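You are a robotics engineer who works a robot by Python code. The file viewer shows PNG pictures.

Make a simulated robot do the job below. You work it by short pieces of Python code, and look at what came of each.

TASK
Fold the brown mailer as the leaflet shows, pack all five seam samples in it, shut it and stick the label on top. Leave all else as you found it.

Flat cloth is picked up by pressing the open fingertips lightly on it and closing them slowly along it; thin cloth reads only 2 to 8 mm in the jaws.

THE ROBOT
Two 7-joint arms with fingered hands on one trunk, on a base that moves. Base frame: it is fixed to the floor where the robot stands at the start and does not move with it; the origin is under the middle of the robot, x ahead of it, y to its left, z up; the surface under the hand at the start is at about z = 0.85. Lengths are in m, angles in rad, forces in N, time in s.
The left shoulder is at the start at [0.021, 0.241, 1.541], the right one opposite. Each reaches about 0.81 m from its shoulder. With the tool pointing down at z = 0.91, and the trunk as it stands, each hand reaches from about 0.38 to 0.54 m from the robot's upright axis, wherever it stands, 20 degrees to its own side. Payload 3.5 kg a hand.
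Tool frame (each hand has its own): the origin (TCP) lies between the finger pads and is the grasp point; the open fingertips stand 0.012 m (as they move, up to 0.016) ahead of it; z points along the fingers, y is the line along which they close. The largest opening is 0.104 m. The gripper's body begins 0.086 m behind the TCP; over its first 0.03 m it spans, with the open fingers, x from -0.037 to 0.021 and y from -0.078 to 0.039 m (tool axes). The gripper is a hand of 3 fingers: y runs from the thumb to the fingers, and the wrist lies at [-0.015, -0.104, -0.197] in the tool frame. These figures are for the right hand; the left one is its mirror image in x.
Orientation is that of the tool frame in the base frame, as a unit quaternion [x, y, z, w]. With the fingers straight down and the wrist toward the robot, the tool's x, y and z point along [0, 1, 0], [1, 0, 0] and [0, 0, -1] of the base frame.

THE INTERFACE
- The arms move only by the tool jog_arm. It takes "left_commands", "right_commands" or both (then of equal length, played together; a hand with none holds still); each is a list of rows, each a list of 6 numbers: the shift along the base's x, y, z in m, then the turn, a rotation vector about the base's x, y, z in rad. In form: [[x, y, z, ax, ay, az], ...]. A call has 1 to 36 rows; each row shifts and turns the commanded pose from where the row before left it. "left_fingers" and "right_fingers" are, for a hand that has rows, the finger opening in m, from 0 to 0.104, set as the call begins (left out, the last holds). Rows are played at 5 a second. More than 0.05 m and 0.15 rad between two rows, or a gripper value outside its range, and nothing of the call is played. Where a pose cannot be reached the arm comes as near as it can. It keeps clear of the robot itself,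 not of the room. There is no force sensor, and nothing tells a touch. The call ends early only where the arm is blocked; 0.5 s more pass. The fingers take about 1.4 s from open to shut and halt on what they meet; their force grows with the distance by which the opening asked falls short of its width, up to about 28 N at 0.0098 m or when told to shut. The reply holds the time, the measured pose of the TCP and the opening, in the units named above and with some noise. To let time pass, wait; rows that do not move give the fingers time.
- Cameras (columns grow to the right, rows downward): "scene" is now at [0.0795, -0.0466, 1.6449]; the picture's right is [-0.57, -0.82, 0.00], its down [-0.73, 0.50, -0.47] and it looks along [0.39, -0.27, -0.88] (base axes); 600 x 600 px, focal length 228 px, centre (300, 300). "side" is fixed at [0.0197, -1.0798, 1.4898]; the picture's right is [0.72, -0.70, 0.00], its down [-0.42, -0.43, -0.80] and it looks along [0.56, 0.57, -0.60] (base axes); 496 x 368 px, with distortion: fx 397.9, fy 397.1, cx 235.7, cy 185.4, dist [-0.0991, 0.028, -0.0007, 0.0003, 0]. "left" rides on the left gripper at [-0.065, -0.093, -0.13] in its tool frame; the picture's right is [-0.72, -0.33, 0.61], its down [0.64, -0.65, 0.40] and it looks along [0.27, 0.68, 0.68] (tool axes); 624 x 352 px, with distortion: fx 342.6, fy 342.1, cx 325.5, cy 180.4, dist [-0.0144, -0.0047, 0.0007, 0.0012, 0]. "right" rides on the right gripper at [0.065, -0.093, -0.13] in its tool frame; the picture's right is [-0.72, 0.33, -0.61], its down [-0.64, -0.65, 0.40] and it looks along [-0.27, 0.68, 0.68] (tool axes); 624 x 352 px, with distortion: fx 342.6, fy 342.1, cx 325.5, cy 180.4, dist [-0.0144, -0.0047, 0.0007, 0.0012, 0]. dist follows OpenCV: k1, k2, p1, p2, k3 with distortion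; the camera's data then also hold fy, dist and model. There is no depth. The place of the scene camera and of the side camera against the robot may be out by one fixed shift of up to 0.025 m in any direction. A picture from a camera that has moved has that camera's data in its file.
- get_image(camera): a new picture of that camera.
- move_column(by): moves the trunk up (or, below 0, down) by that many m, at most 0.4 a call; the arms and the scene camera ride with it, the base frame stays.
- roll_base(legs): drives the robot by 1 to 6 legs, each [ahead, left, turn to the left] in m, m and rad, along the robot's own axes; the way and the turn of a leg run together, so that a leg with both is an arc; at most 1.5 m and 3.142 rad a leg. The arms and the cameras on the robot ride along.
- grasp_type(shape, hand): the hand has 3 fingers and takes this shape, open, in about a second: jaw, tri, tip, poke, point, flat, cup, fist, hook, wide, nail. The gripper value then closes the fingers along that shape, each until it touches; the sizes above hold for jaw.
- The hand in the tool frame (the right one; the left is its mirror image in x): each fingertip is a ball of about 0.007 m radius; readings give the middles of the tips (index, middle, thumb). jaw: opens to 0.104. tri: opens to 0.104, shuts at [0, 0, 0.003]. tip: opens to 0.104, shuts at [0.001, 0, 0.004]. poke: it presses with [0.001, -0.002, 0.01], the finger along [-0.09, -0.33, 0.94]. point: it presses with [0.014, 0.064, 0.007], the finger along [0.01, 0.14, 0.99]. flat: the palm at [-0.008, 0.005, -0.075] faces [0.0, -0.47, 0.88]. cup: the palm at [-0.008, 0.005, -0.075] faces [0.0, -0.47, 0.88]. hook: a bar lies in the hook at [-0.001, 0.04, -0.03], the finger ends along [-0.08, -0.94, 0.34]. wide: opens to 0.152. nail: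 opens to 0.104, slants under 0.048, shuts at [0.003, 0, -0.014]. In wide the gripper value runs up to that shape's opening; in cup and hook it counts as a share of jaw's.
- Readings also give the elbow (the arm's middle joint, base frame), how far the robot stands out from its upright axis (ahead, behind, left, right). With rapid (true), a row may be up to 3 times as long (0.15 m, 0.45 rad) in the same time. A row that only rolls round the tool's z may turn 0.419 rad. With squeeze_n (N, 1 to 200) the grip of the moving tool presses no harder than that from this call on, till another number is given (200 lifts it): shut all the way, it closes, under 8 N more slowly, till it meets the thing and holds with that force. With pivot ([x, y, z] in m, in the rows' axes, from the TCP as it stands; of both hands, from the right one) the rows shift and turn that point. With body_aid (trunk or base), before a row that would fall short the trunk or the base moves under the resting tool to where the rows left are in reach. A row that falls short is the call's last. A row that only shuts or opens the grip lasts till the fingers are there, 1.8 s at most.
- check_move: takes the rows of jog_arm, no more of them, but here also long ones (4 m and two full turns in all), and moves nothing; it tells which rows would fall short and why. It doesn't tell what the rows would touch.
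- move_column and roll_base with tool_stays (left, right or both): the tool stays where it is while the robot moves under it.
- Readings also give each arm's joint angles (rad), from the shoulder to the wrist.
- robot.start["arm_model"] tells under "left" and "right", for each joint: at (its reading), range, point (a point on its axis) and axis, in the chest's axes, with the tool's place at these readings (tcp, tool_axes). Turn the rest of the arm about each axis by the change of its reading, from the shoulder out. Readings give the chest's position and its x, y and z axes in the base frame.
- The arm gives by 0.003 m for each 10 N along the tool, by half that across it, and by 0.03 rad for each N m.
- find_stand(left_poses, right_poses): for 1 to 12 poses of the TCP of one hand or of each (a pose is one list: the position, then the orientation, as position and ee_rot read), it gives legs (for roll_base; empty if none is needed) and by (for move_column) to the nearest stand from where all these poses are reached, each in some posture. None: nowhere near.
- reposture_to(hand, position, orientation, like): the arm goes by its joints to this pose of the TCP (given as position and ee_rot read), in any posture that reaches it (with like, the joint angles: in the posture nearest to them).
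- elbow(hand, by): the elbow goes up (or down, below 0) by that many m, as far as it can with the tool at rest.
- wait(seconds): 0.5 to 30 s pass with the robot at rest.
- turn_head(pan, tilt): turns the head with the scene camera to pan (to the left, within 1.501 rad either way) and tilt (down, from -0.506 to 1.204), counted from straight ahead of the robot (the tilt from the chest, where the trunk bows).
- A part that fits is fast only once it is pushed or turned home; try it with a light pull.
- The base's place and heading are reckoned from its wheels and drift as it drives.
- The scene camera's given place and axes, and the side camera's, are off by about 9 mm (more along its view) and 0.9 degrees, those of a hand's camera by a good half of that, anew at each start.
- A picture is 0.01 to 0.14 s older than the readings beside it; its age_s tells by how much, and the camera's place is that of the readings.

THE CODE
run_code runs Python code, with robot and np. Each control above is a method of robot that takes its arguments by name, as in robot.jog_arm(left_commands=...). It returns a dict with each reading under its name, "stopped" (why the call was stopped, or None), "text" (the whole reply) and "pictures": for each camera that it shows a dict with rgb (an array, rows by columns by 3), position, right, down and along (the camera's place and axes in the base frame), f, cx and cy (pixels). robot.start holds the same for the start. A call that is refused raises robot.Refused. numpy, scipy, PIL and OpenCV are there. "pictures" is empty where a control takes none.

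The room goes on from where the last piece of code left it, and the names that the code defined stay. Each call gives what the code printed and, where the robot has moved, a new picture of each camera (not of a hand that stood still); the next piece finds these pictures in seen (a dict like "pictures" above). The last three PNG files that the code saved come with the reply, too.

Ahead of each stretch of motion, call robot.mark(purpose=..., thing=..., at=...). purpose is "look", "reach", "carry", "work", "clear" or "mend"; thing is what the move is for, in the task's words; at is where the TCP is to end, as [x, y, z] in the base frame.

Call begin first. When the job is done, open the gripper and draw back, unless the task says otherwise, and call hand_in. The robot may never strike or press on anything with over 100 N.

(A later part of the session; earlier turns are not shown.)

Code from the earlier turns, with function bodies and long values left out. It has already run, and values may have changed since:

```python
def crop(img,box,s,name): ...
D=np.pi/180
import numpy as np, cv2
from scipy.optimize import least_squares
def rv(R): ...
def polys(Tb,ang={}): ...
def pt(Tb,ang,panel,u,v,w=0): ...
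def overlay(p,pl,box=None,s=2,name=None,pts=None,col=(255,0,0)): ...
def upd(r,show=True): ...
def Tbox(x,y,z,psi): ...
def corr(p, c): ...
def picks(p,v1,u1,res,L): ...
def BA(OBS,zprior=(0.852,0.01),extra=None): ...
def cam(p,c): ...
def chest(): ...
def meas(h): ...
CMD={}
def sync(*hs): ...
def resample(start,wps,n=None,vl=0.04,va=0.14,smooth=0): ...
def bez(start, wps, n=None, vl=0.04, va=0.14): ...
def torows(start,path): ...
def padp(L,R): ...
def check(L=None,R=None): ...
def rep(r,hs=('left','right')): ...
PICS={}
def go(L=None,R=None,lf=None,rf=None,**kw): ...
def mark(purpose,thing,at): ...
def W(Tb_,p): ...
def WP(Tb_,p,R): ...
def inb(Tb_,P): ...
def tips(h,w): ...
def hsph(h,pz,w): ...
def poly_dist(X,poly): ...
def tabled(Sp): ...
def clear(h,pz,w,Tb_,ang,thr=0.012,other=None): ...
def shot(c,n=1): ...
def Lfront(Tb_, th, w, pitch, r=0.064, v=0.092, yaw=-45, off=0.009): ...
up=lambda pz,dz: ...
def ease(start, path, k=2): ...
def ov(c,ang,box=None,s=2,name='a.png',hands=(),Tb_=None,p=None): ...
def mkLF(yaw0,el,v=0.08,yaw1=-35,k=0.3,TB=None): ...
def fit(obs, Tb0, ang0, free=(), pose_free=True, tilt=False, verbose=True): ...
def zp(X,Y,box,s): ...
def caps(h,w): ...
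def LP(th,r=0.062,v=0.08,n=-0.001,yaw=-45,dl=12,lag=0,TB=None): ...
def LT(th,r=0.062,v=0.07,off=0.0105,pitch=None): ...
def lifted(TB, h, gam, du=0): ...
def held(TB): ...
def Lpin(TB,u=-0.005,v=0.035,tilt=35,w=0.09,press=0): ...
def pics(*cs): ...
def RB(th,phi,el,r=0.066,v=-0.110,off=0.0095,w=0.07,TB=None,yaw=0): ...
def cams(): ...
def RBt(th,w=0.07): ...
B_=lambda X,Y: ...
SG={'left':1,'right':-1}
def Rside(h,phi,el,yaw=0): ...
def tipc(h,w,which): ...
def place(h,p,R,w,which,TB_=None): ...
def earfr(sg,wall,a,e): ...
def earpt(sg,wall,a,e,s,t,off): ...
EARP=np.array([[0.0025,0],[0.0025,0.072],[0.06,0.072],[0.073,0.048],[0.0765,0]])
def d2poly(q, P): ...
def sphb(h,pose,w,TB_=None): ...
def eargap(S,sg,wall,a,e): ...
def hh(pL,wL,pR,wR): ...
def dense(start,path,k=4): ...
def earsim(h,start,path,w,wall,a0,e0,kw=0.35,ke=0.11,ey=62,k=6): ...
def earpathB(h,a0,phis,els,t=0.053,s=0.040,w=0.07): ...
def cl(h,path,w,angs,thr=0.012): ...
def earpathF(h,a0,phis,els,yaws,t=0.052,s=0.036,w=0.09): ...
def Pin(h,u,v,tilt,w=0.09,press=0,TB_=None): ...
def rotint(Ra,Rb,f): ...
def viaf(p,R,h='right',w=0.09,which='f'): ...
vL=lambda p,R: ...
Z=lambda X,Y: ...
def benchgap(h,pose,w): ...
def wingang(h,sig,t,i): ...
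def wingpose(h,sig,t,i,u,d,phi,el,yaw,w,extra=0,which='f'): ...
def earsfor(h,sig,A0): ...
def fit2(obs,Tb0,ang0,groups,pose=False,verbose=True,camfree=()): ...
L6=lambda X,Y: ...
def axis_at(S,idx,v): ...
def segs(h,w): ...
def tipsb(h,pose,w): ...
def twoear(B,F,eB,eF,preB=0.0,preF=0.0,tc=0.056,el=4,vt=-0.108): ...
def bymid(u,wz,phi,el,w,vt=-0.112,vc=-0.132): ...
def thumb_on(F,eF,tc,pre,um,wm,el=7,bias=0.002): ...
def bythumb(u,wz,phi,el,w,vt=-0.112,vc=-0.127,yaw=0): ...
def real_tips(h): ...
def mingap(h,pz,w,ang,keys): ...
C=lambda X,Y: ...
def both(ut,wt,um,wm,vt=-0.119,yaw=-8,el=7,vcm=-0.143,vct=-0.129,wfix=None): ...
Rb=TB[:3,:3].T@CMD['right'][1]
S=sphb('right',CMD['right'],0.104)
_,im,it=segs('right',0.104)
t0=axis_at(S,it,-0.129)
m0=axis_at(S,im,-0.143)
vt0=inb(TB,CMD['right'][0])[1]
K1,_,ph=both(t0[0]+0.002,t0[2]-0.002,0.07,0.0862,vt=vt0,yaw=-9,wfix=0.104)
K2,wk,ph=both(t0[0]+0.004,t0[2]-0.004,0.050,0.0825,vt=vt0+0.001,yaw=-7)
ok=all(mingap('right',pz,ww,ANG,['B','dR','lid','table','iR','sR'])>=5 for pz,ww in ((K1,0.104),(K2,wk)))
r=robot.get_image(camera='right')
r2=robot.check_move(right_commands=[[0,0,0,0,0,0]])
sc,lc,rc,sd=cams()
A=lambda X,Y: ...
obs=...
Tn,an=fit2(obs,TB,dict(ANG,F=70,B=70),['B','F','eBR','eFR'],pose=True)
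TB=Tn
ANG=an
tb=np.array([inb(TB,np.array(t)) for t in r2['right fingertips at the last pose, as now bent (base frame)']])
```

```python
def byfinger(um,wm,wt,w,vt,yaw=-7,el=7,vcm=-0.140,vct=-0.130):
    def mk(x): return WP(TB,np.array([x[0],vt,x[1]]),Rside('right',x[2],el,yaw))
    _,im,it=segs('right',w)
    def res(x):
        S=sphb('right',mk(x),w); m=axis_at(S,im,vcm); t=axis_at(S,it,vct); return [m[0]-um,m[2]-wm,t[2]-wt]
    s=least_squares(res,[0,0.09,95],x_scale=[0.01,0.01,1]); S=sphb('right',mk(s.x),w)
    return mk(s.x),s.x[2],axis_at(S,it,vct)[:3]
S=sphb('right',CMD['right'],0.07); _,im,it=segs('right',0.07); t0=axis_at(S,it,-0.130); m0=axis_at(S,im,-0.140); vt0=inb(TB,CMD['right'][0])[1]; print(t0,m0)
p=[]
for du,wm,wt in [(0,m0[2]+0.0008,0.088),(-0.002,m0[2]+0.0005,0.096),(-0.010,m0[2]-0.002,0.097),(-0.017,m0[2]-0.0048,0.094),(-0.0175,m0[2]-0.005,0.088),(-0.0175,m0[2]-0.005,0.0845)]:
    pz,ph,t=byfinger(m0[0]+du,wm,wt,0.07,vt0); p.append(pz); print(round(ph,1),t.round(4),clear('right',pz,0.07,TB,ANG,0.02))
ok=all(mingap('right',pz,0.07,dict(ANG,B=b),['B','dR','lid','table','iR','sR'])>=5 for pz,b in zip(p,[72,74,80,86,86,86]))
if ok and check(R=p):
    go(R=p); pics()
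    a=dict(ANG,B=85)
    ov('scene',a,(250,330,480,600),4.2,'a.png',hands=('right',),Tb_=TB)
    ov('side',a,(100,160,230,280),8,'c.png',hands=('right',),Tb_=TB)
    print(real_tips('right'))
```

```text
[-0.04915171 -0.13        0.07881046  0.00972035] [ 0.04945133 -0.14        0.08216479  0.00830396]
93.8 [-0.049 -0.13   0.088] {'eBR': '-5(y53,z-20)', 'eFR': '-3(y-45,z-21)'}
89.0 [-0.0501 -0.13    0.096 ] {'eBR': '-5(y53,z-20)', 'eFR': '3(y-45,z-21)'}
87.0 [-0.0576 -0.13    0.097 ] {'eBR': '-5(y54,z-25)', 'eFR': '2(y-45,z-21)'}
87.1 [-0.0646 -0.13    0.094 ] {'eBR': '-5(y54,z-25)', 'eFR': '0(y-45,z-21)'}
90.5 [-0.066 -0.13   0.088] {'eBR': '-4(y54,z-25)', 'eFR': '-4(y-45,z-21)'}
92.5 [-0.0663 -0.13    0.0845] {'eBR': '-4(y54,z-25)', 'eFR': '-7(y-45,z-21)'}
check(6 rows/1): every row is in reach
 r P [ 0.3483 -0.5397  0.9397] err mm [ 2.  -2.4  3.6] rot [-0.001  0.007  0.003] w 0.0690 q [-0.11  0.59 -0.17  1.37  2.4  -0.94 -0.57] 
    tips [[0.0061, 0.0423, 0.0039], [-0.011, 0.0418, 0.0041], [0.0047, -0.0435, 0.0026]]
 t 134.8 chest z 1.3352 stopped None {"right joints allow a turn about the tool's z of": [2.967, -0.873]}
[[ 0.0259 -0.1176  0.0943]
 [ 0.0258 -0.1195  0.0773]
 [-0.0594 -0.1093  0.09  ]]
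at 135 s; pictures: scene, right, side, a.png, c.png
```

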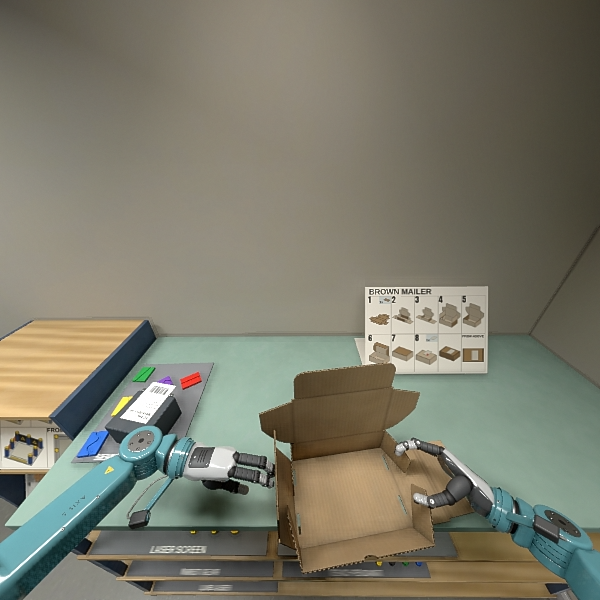

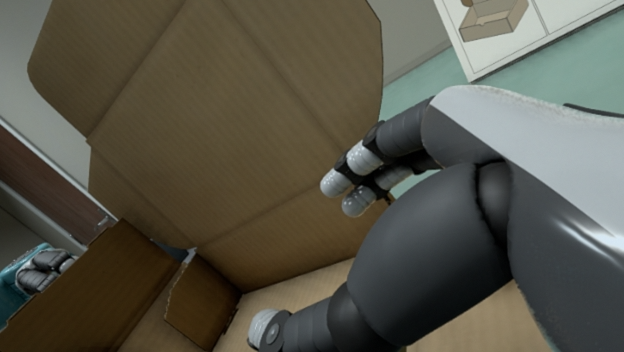

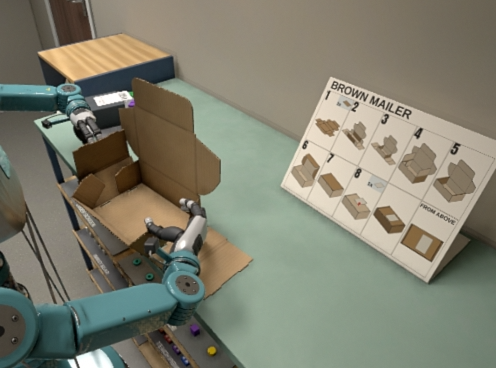

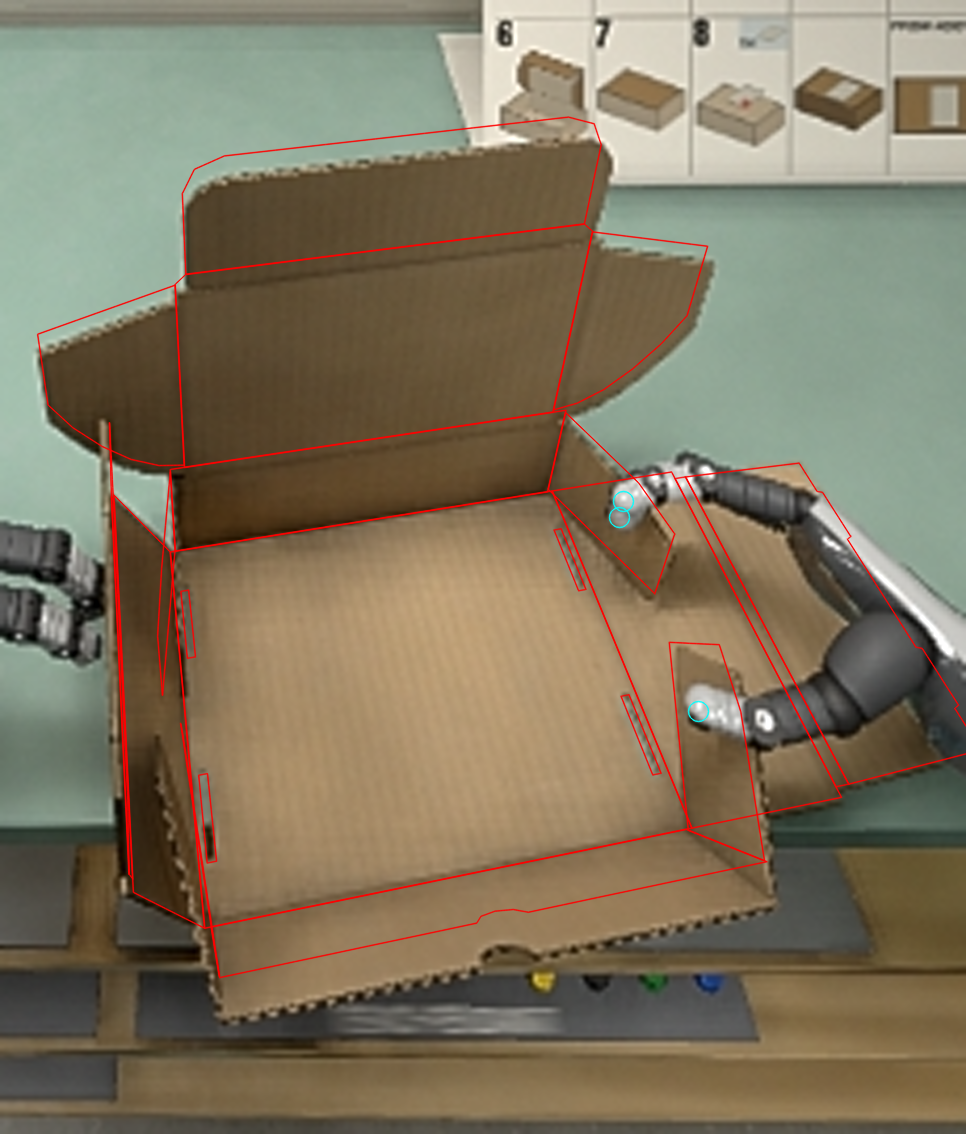

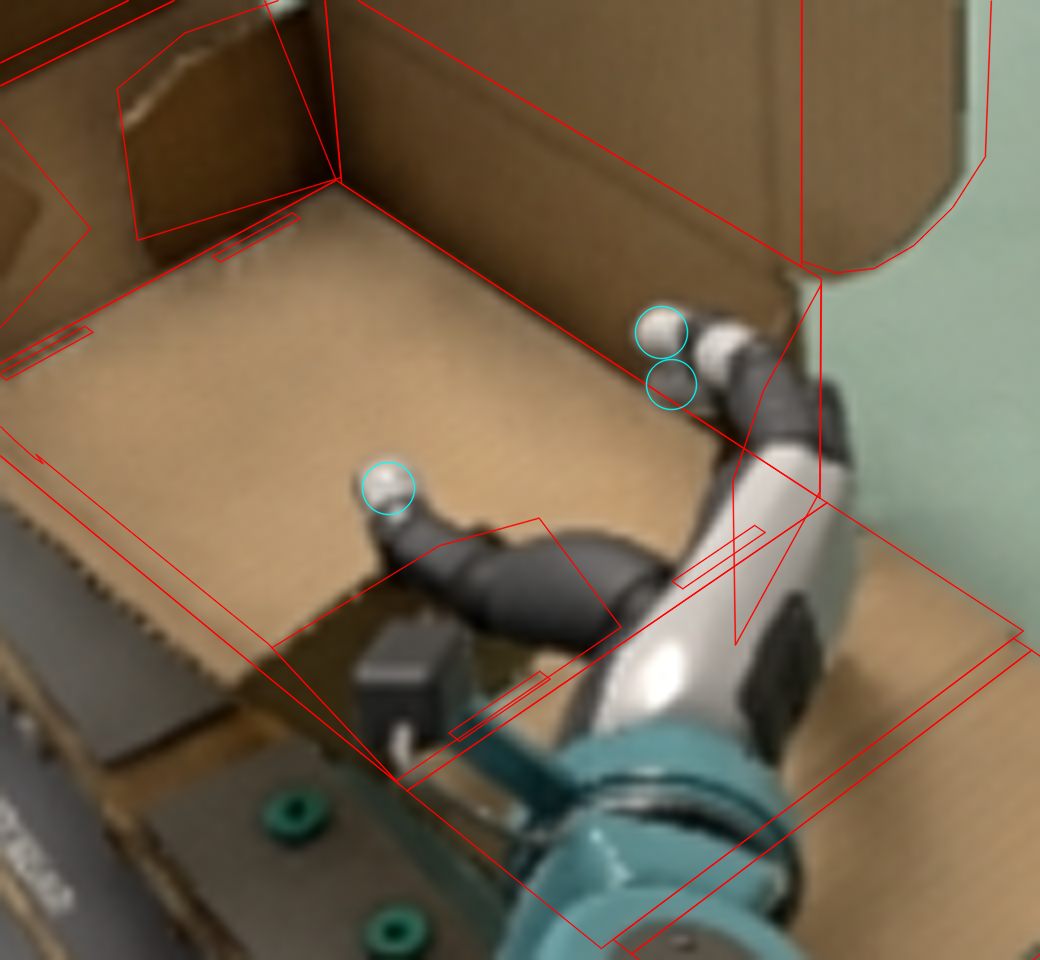

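```python
ANG.update(B=88,F=60)
S=sphb('right',CMD['right'],0.07); _,im,it=segs('right',0.07); m0=axis_at(S,im,-0.140); print(m0,axis_at(S,it,-0.13))
J1,ph,t=byfinger(m0[0]+0.001,m0[2],0.0795,0.047,vt0,el=8); print(ph,t,clear('right',J1,0.047,TB,dict(ANG,F=74),0.02),benchgap('right',J1,0.047))
J2,ph,t=byfinger(m0[0]+0.001,m0[2],0.0715,0.027,vt0,el=10); print(ph,t,clear('right',J2,0.027,TB,dict(ANG,F=87),0.02),benchgap('right',J2,0.027))
if check(R=[J1]):
    mark('work','front wall of the mailer, drawn up by its right ear',J1[0])
    go(R=dense(CMD['right'],[J1],2)+[J1]*2,rf=0.047,squeeze_n=4); pics()
    a=dict(ANG,F=74)
    ov('scene',a,(250,330,480,600),4.2,'a.png',hands=('right',),Tb_=TB)
    ov('side',a,(100,160,230,280),8,'c.png',hands=('right',),Tb_=TB)
    print(real_tips('right'))
```

```text
[ 0.03195132 -0.14        0.07716479  0.00828979] [-0.06634961 -0.13        0.0845      0.00973866]
96.09748784291186 [-0.05232646 -0.13        0.0795    ] {'eBR': '-3(y45,z-19)', 'eFR': '-8(y-39,z-19)'} (np.float64(0.036292618892845234), np.int64(78))
103.21651417391743 [-0.03874911 -0.13        0.0715    ] {'eBR': '-3(y38,z-18)', 'eFR': '-8(y-32,z-18)'} (np.float64(0.023078260063411037), np.int64(78))
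check(1 rows/1): every row is in reach
 r P [ 0.3541 -0.5381  0.9351] err mm [ 0.5 -1.2  2. ] rot [0.001 0.001 0.003] w 0.0407 q [-0.07  0.56 -0.16  1.3   2.39 -0.99 -0.65] 
    tips [[0.0056, 0.0282, 0.0037], [-0.0105, 0.0296, 0.0045], [0.0057, -0.0252, 0.0036]]
 t 136.1 chest z 1.3351 stopped None {"right joints allow a turn about the tool's z of": [2.967, -0.698]}
[[ 0.0173 -0.1146  0.0905]
 [ 0.0202 -0.1163  0.0747]
 [-0.0355 -0.1091  0.0851]]
at 136 s; pictures: scene, right, side, a.png, c.png
```

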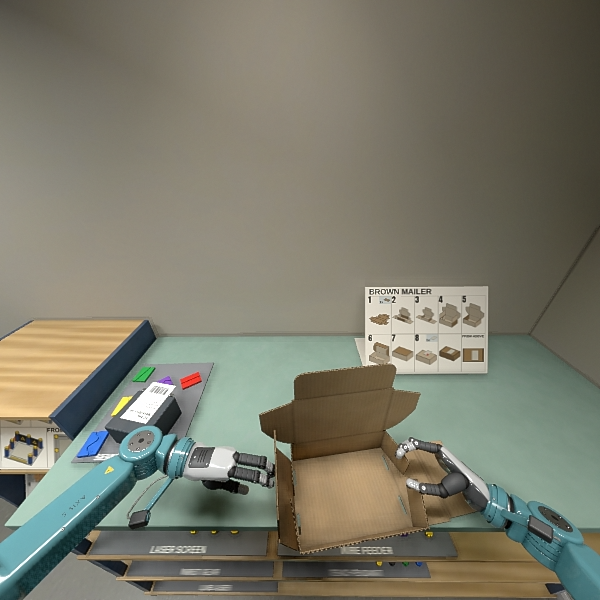

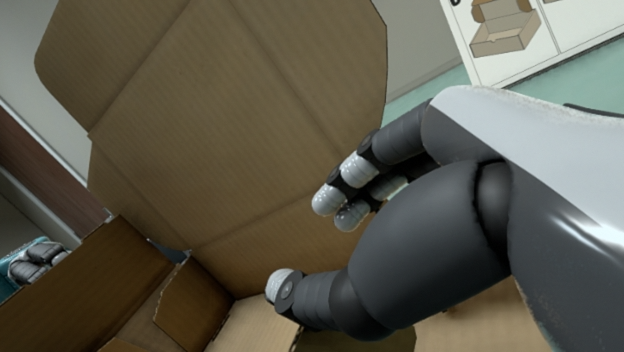

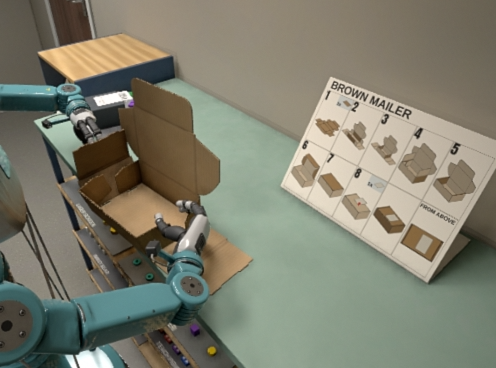

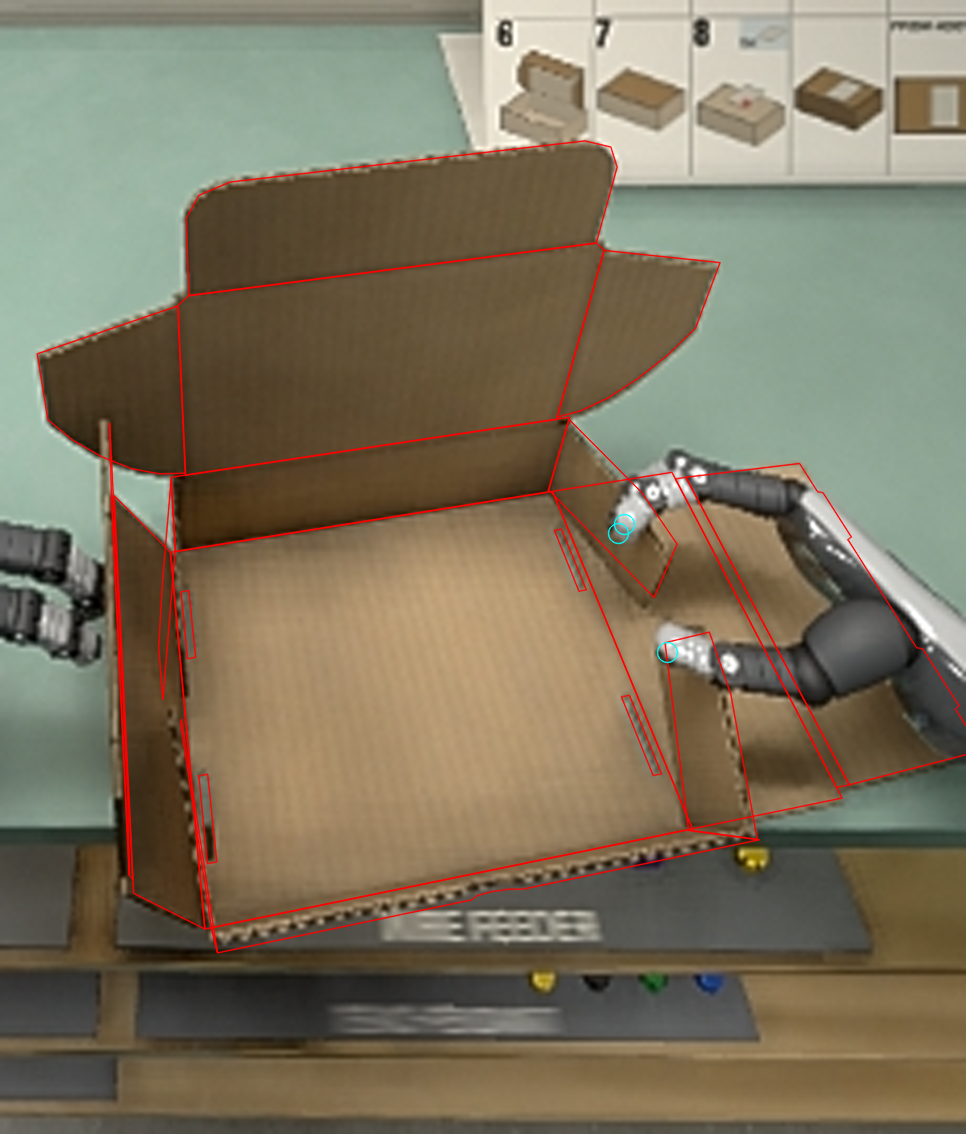

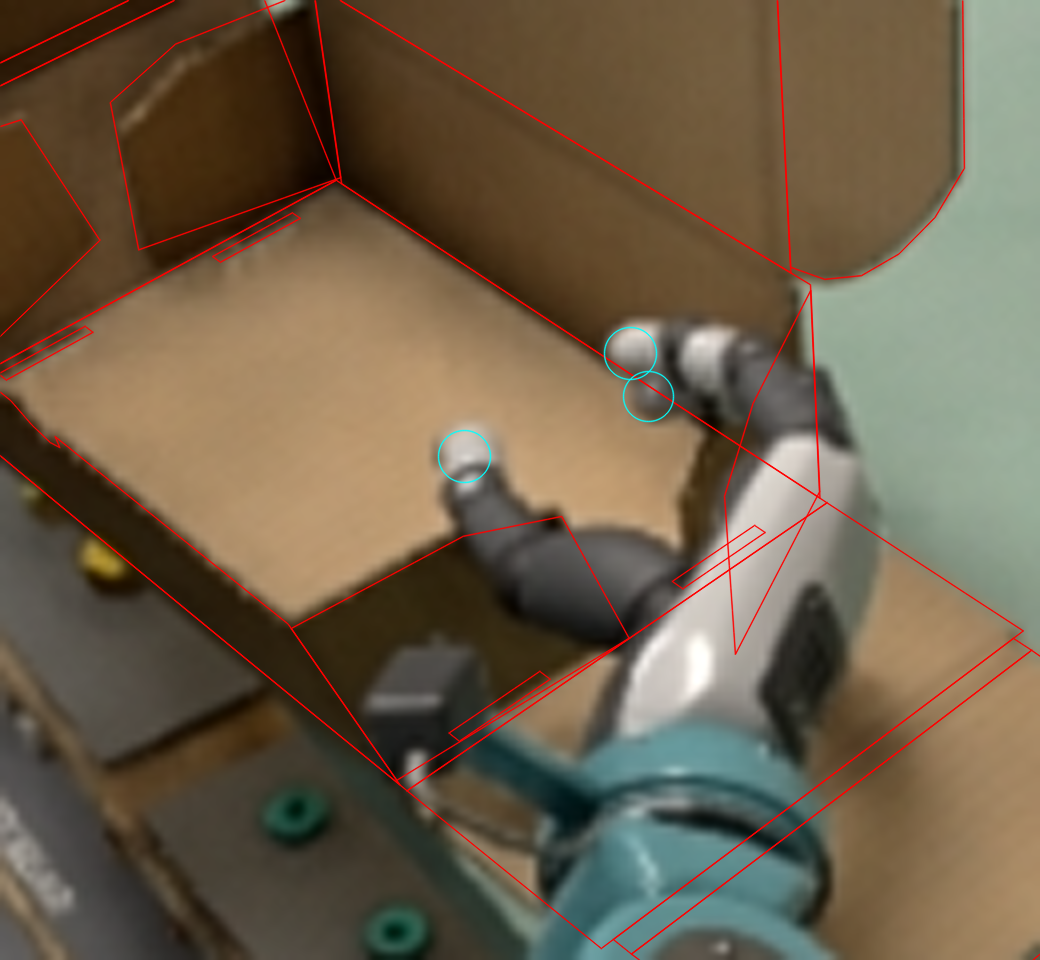

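```python
J2,ph,t=byfinger(m0[0]+0.002,m0[2],0.0722,0.029,vt0,el=9.5); print(ph,t)
if check(R=[J2]):
    go(R=dense(CMD['right'],[J2],2)+[J2]*2,rf=0.029,squeeze_n=4); pics()
    a=dict(ANG,F=86)
    ov('scene',a,(250,330,480,600),4.2,'a.png',hands=('right',),Tb_=TB)
    ov('side',a,(60,120,230,280),6,'c.png',hands=('right',),Tb_=TB)
    ov('left',a,(0,0,624,352),2,'b.png',hands=('left',),Tb_=TB)
    print(real_tips('right'))
```

```text
102.46181339595891 [-0.03927289 -0.13        0.0722    ]
check(1 rows/1): every row is in reach
 r P [ 0.3604 -0.5392  0.9319] err mm [ 0.8 -2.7  3.5] rot [-0.001 -0.007  0.003] w 0.0250 q [-0.02  0.51 -0.14  1.21  2.38 -1.08 -0.79] 
    tips [[0.0056, 0.0202, 0.0034], [-0.0099, 0.0207, 0.0026], [0.0034, -0.0155, 0.0013]]
 t 137.4 chest z 1.3352 stopped None {"right joints allow a turn about the tool's z of": [3.142, -0.698]}
[[ 0.0146 -0.1148  0.0887]
 [ 0.0181 -0.1186  0.074 ]
 [-0.0199 -0.1144  0.0791]]
at 137 s; pictures: scene, right, side, a.png, c.png, b.png
```

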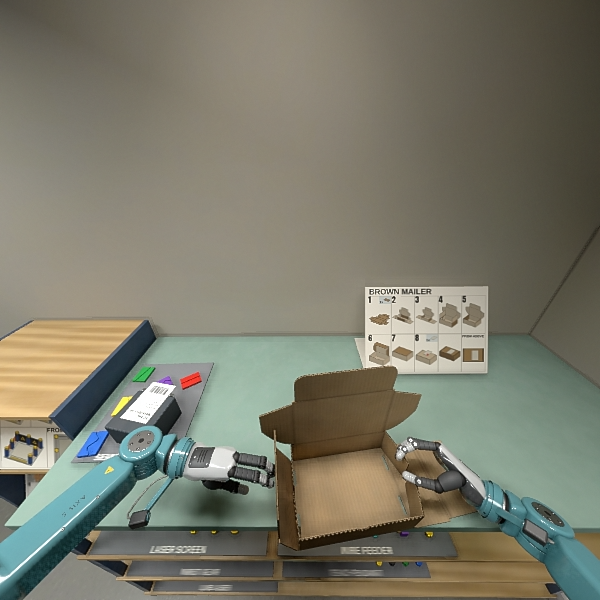

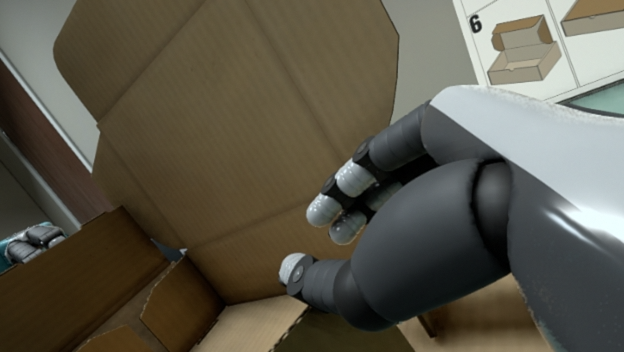

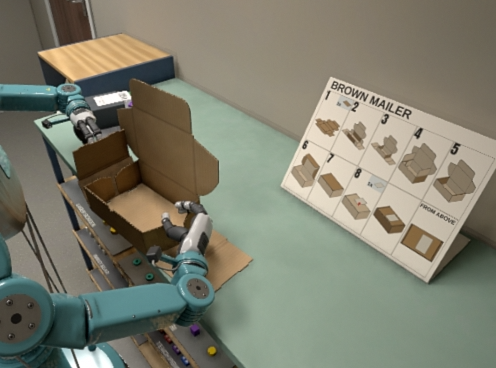

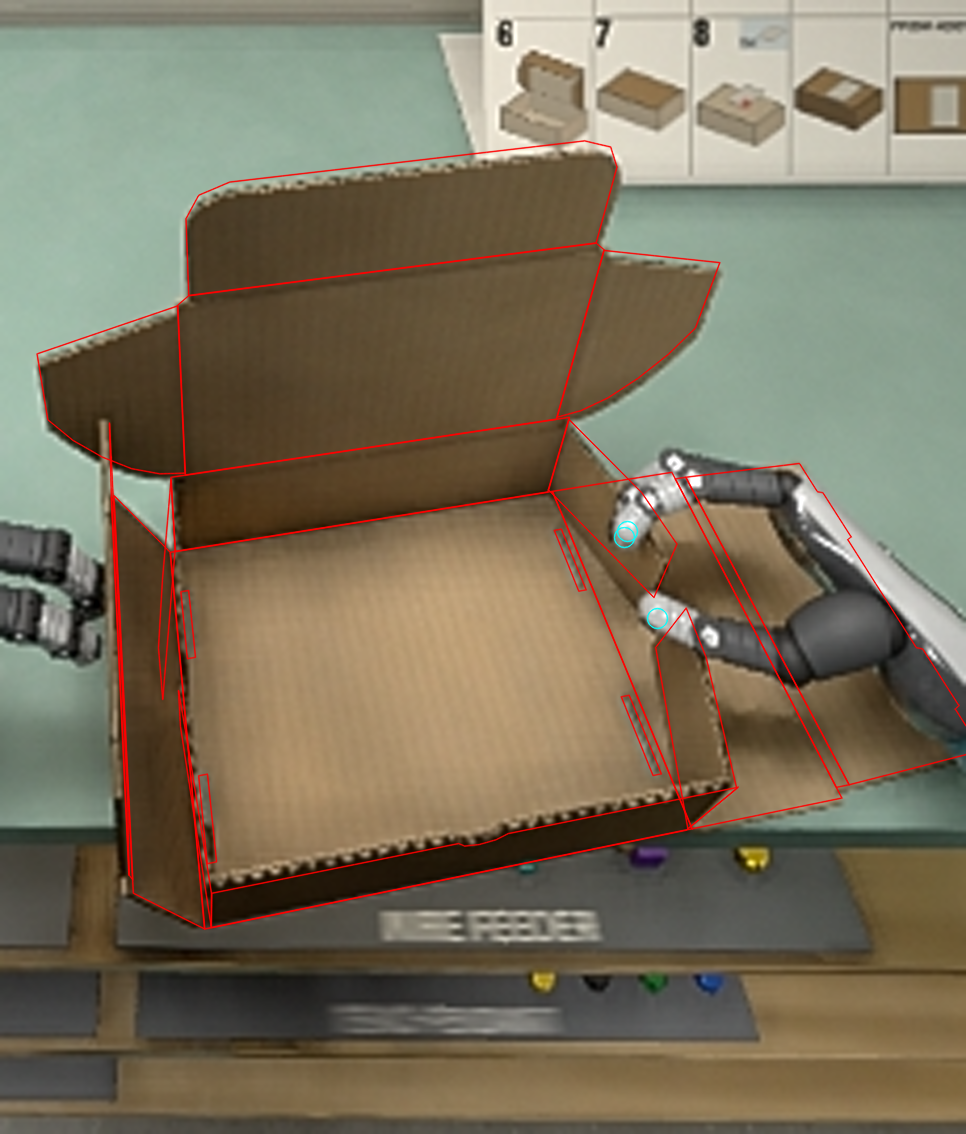

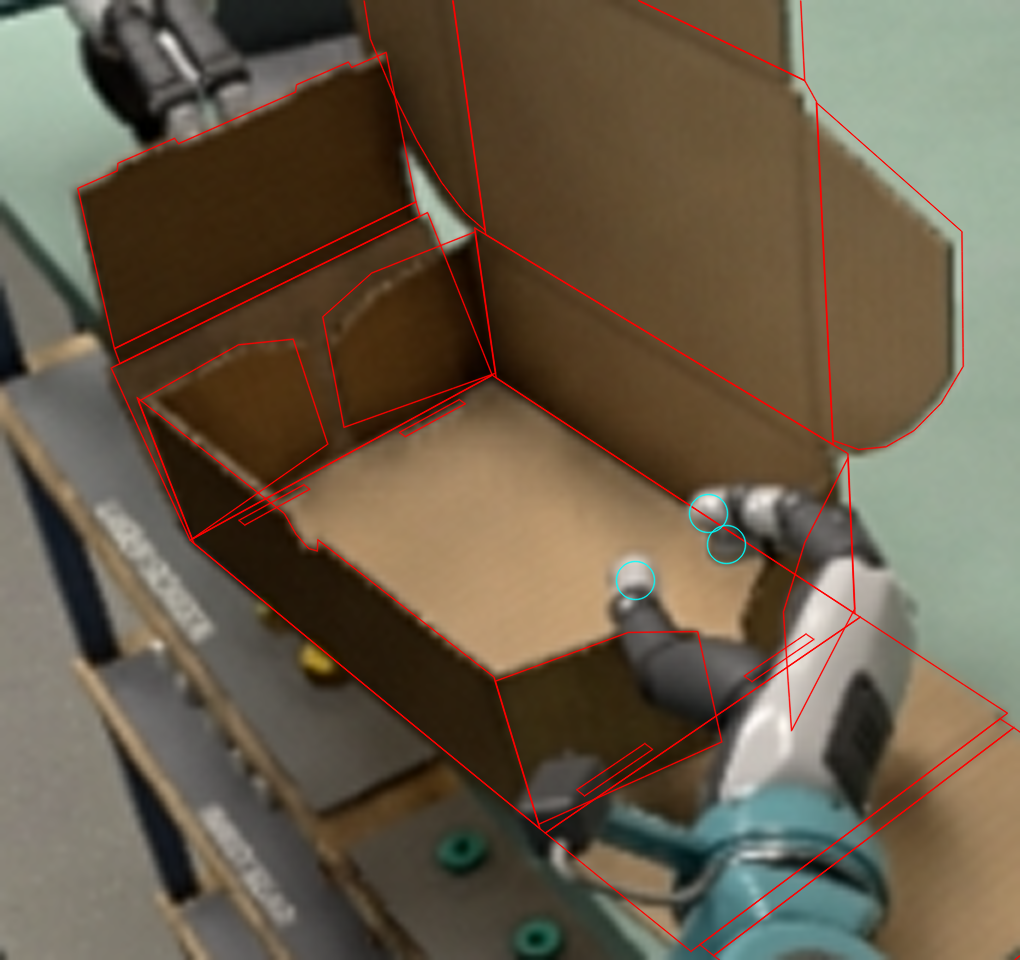

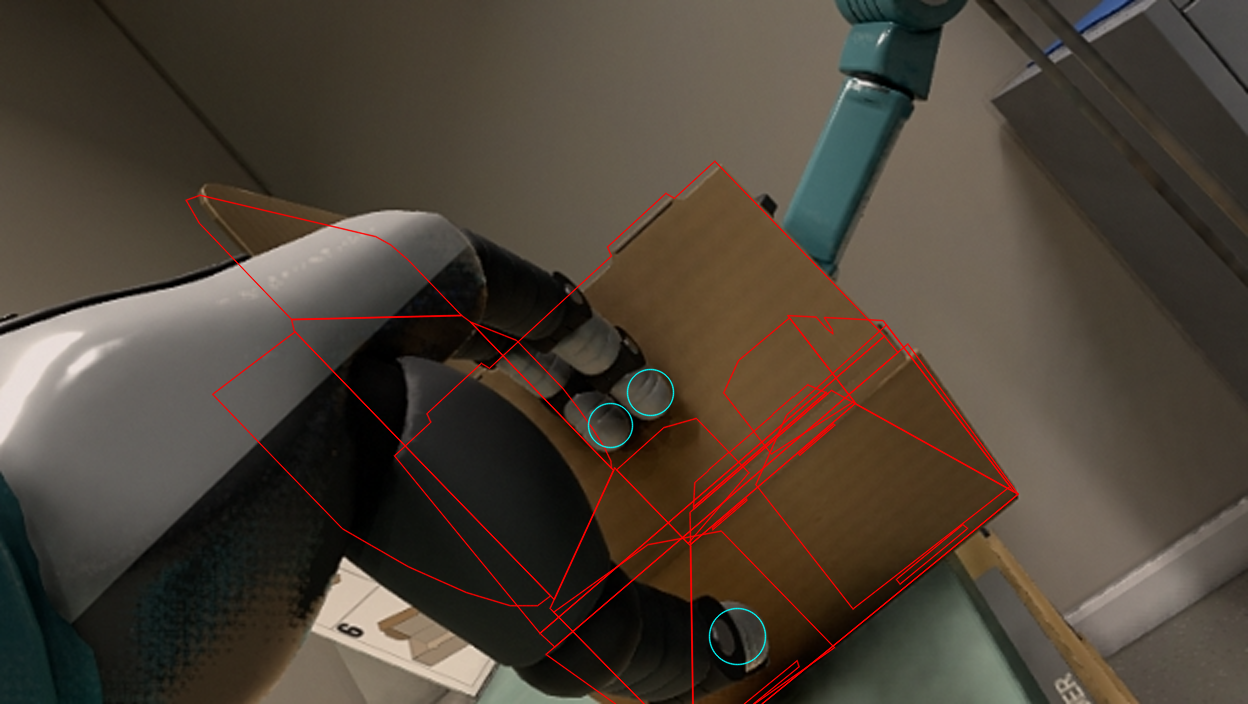

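```python
ANG.update(B=89,F=88,eBL=88,eFL=88,eBR=66,eFR=73)
h='left';w=0.06
print(tipsb(h,CMD[h],w).round(4))
spec=[(76,15,14,-0.004,0.039,180,46,7),(85,19,18,-0.005,0.040,180,46,4),(90,26,25,-0.006,0.040,180,47,1),(90,34,33,-0.006,0.041,180,49,0),(90,42,41,-0.006,0.041,180,52,0),(90,50,49,-0.006,0.041,180,55,0)]
Rb=TB[:3,:3].T@CMD[h][1]; print('yaw now',np.arctan2(-Rb[0,2],-Rb[1,2])/D)
p=[wingpose(h,*sp,w) for sp in spec]; ok=True
for sp,pz in zip(spec,p):
    a=dict(ANG,**wingang(h,*sp[:3])); print(tipsb(h,pz,w)[1:].round(3).tolist(),clear(h,pz,w,TB,a,0.015)); ok&=mingap(h,pz,w,a,['B','F','dL','lid','table'])>=8
print(np.linalg.norm(rv(p[0][1]@CMD[h][1].T)))
if ok and check(L=p):
    mark('work','left inner wall of the mailer',p[-1][0]); go(L=p,squeeze_n=6); pics()
    a=dict(ANG,**wingang(h,90,50,49))
    ov('scene',a,(250,330,480,600),4.2,'a.png',hands=('left',),Tb_=TB)
    ov('side',a,(60,120,230,280),6,'c.png',hands=('left',),Tb_=TB)
    ov('left',a,(0,0,624,352),2,'b.png',hands=('left',),Tb_=TB)
    print(real_tips('left'),real_tips('right'))
```

```text
[[-0.0083  0.1624  0.1174]
 [ 0.0084  0.1593  0.1174]
 [ 0.0079  0.2159  0.067 ]]
yaw now 10.65412603637938
[[0.004, 0.138, 0.125], [0.0, 0.193, 0.073]] {'iL': '2(y36,z4)'}
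[[0.003, 0.111, 0.125], [-0.004, 0.167, 0.074]] {'iL': '2(y36,z4)'}
[[0.002, 0.091, 0.118], [-0.008, 0.147, 0.068]] {'iL': '2(y36,z4)'}
[[0.002, 0.082, 0.11], [-0.009, 0.139, 0.062]] {'eFL': '12(y-37,z2)', 'sL': '11(y-37,z2)', 'iL': '2(y36,z4)'}
[[0.002, 0.075, 0.099], [-0.009, 0.135, 0.054]] {'eBL': '14(y-37,z2)', 'eFL': '8(y-37,z2)', 'sL': '7(y-37,z2)', 'iL': '2(y36,z4)'}
[[0.002, 0.072, 0.087], [-0.009, 0.134, 0.045]] {'eBL': '13(y-37,z2)', 'eFL': '7(y-37,z2)', 'sL': '6(y-37,z2)', 'iL': '2(y36,z4)'}
0.06612079868430629
check(6 rows/1): every row is in reach
 l P [ 0.342  -0.317   0.9202] err mm [-1.1  0.5 -1.3] rot [0.001 0.001 0.004] w 0.0600 q [ 0.27  0.51 -0.76  1.66 -1.41  0.76  1.77] 
    tips [[-0.0055, 0.0367, 0.0037], [0.0107, 0.0375, 0.0041], [0.0002, -0.0388, 0.0029]]
 t 139.1 chest z 1.3348 stopped None {"left joints allow a turn about the tool's z of": [4.189, -1.047]}
[[-0.0149  0.0731  0.0857]
 [ 0.0013  0.0723  0.0858]
 [-0.0095  0.1355  0.0431]] [[ 0.0155 -0.1142  0.0888]
 [ 0.0186 -0.1174  0.0721]
 [-0.0197 -0.1141  0.0794]]
at 139 s; pictures: scene, left, side, a.png, c.png, b.png
```

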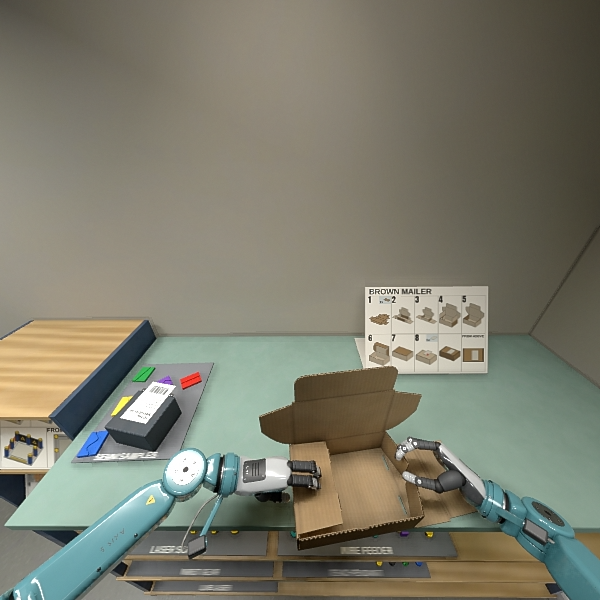

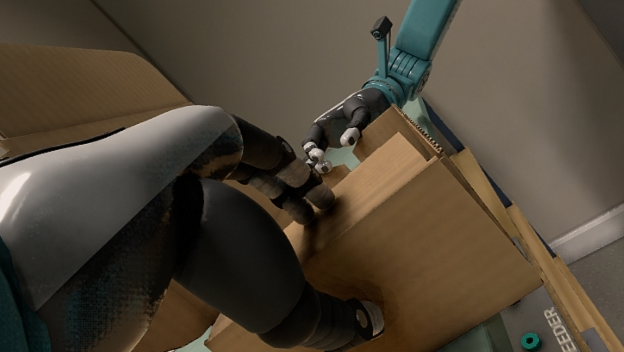

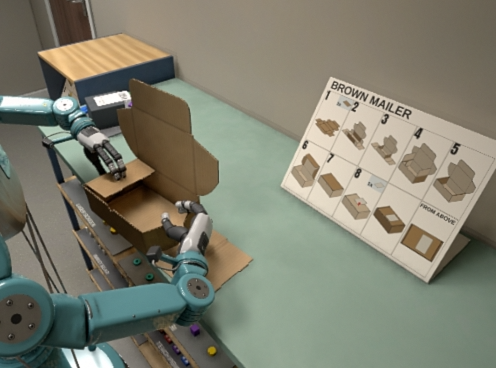

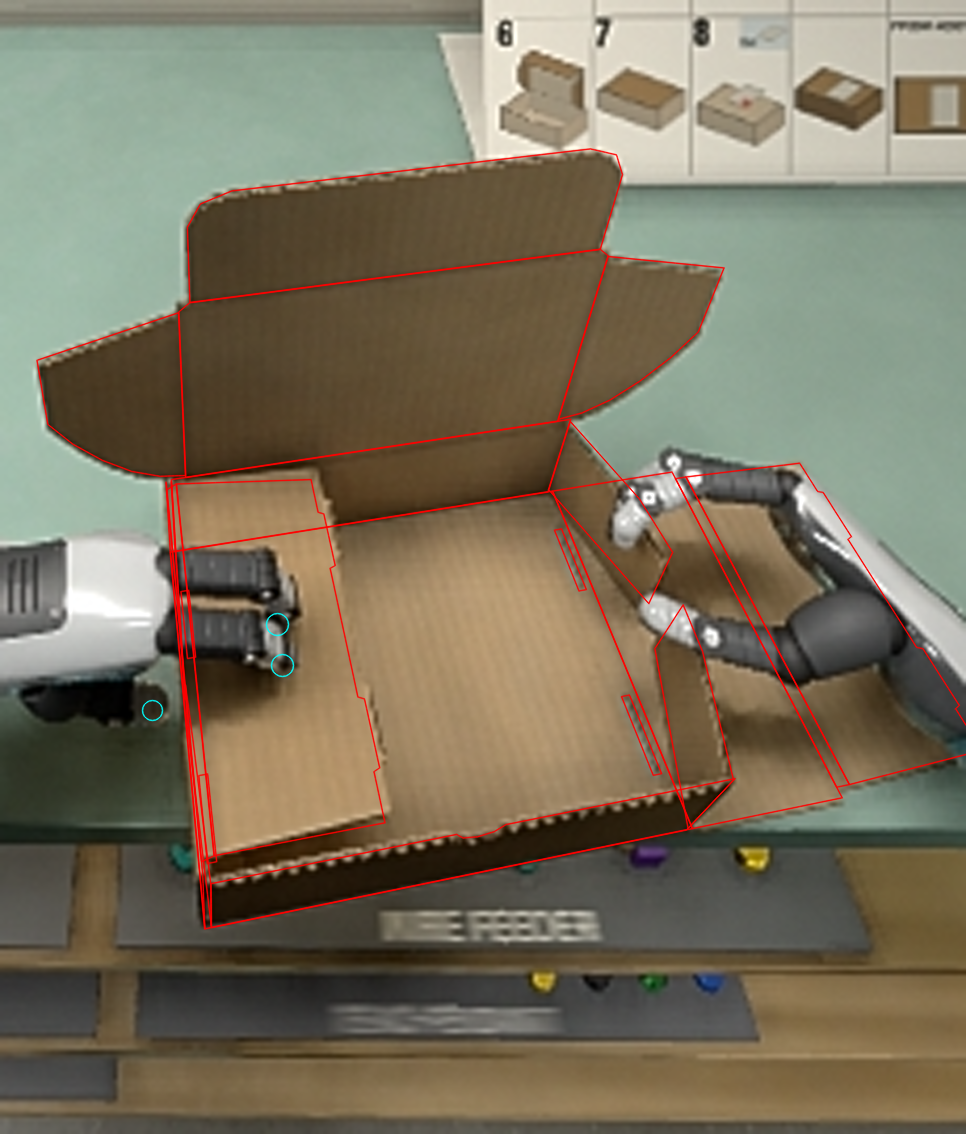

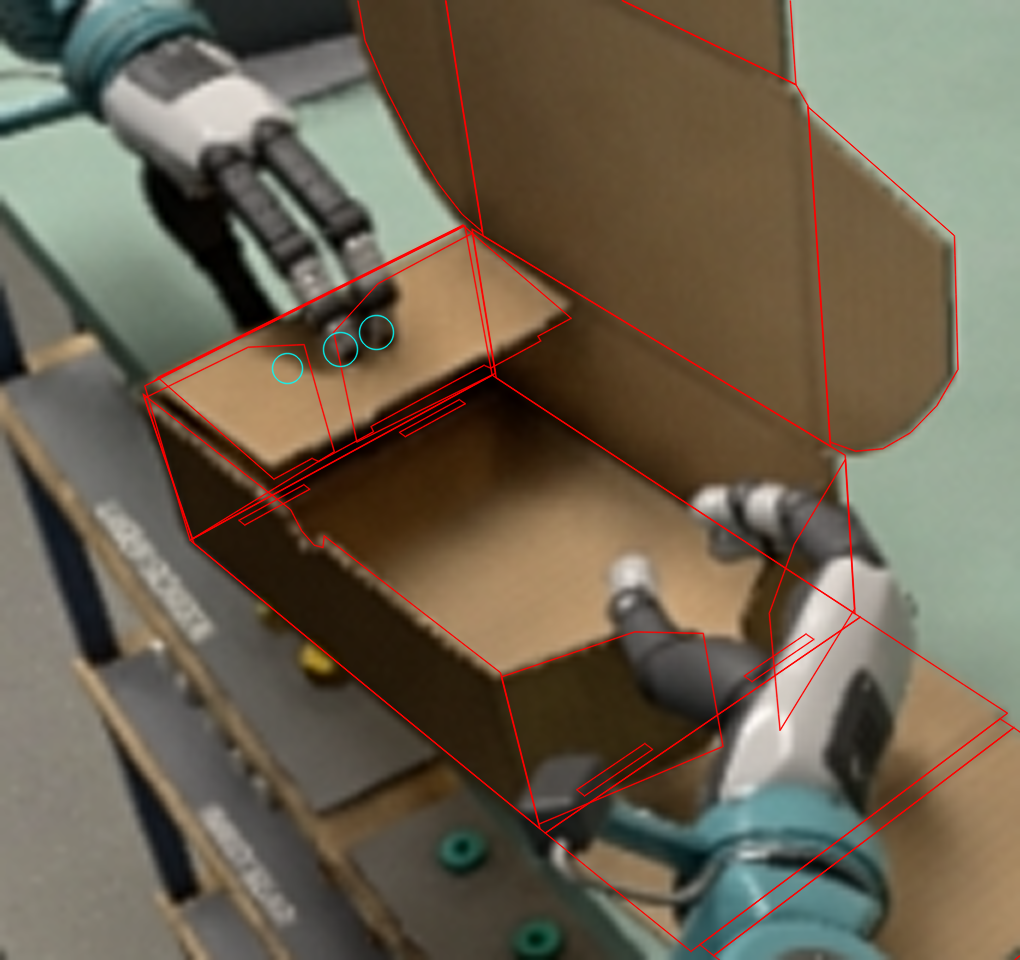

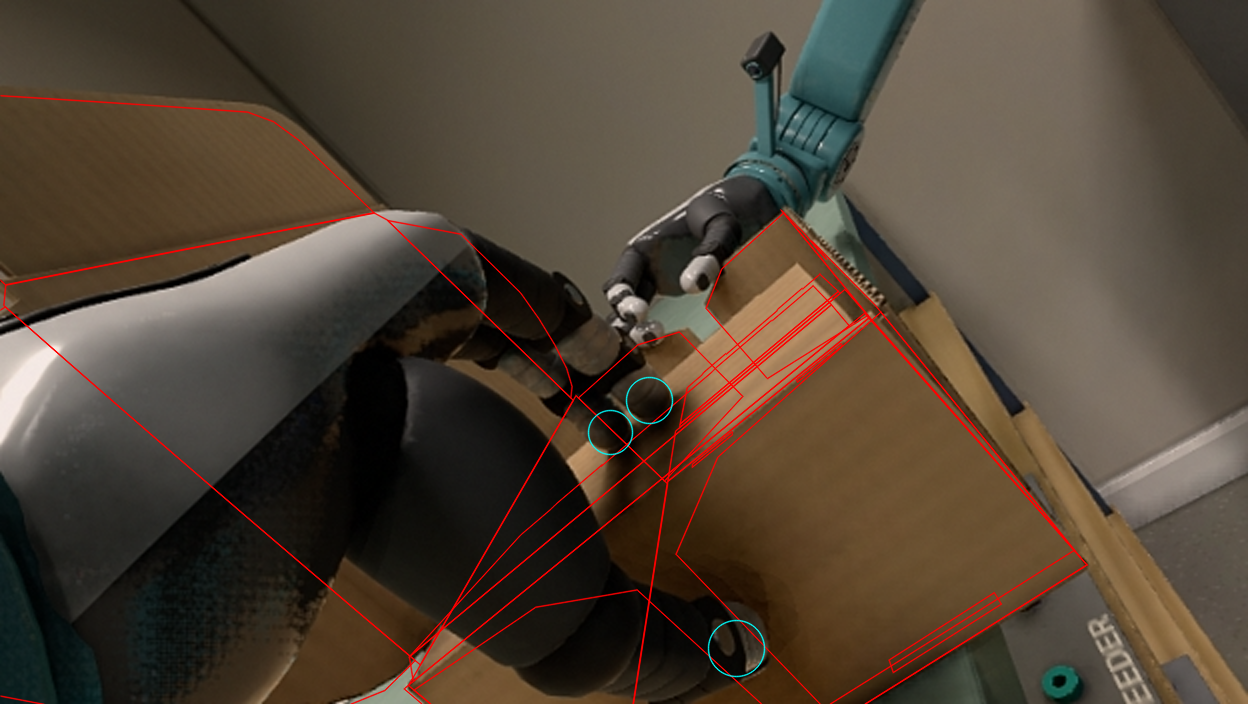

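```python
def bytips(h,pf,el,w,u=-0.006):
    R=Rside(h,180,el,0); return place(h,[u,SG[h]*pf[0],pf[1]],R,w,'f')
p=[]
for pf,el,ww in [((0.0735,0.077),60,0.053),((0.076,0.068),65,0.046),((0.079,0.060),70,0.039),((0.081,0.056),73,0.036)]:
    pz=bytips(h,pf,el,ww); p.append(pz); print(tipsb(h,pz,ww)[1:].round(4).tolist(),clear(h,pz,ww,TB,dict(ANG,**wingang(h,90,68,68)),0.02))
if check(L=p):
    go(L=p,lf=0.036); pics()
    a=dict(ANG,**wingang(h,90,68,68))
    ov('scene',a,(250,330,480,600),4.2,'a.png',hands=('left',),Tb_=TB)
    ov('side',a,(60,120,230,280),6,'c.png',hands=('left',),Tb_=TB)
    ov('left',a,(0,0,624,352),2,'b.png',hands=('left',),Tb_=TB)
    print(real_tips('left'),real_tips('right'))
```

```text
[[0.0025, 0.0735, 0.077], [-0.0085, 0.1329, 0.0439]] {'eBL': '12(y-34,z2)', 'eFL': '6(y-34,z2)', 'sL': '5(y-34,z2)', 'iL': '17(y33,z4)'}
[[0.0025, 0.076, 0.068], [-0.0085, 0.1317, 0.0431]] {'eBL': '11(y-30,z2)', 'eFL': '4(y-30,z2)', 'sL': '4(y-30,z2)', 'iL': '9(y29,z4)'}
[[0.0025, 0.079, 0.06], [-0.0085, 0.1301, 0.0425]] {'eBL': '10(y-27,z3)', 'eFL': '3(y-27,z3)', 'sL': '2(y-27,z3)', 'iL': '1(y26,z4)'}
[[0.0025, 0.081, 0.056], [-0.0085, 0.1301, 0.042]] {'eBL': '10(y-26,z2)', 'eFL': '3(y-26,z2)', 'sL': '2(y-26,z2)', 'iL': '-2(y24,z4)'}
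check(4 rows/1): every row is in reach
 l P [ 0.3423 -0.3166  0.9037] err mm [-0.7 -0.4 -1.3] rot [-0.007 -0.003  0.002] w 0.0446 q [ 0.43  0.52 -0.94  1.75 -1.89  0.8   2.32] 
    tips [[-0.0064, 0.0308, 0.0039], [0.0113, 0.031, 0.0039], [-0.0004, -0.0251, 0.0015]]
 t 140.4 chest z 1.3348 stopped None {"left joints allow a turn about the tool's z of": [4.712, -0.873]}
[[-0.0156  0.0751  0.0567]
 [ 0.0021  0.075   0.0568]
 [-0.0097  0.1292  0.0423]] [[ 0.0155 -0.1143  0.0889]
 [ 0.0186 -0.1175  0.0722]
 [-0.0197 -0.1142  0.0795]]
at 141 s; pictures: scene, left, side, a.png, c.png, b.png
```

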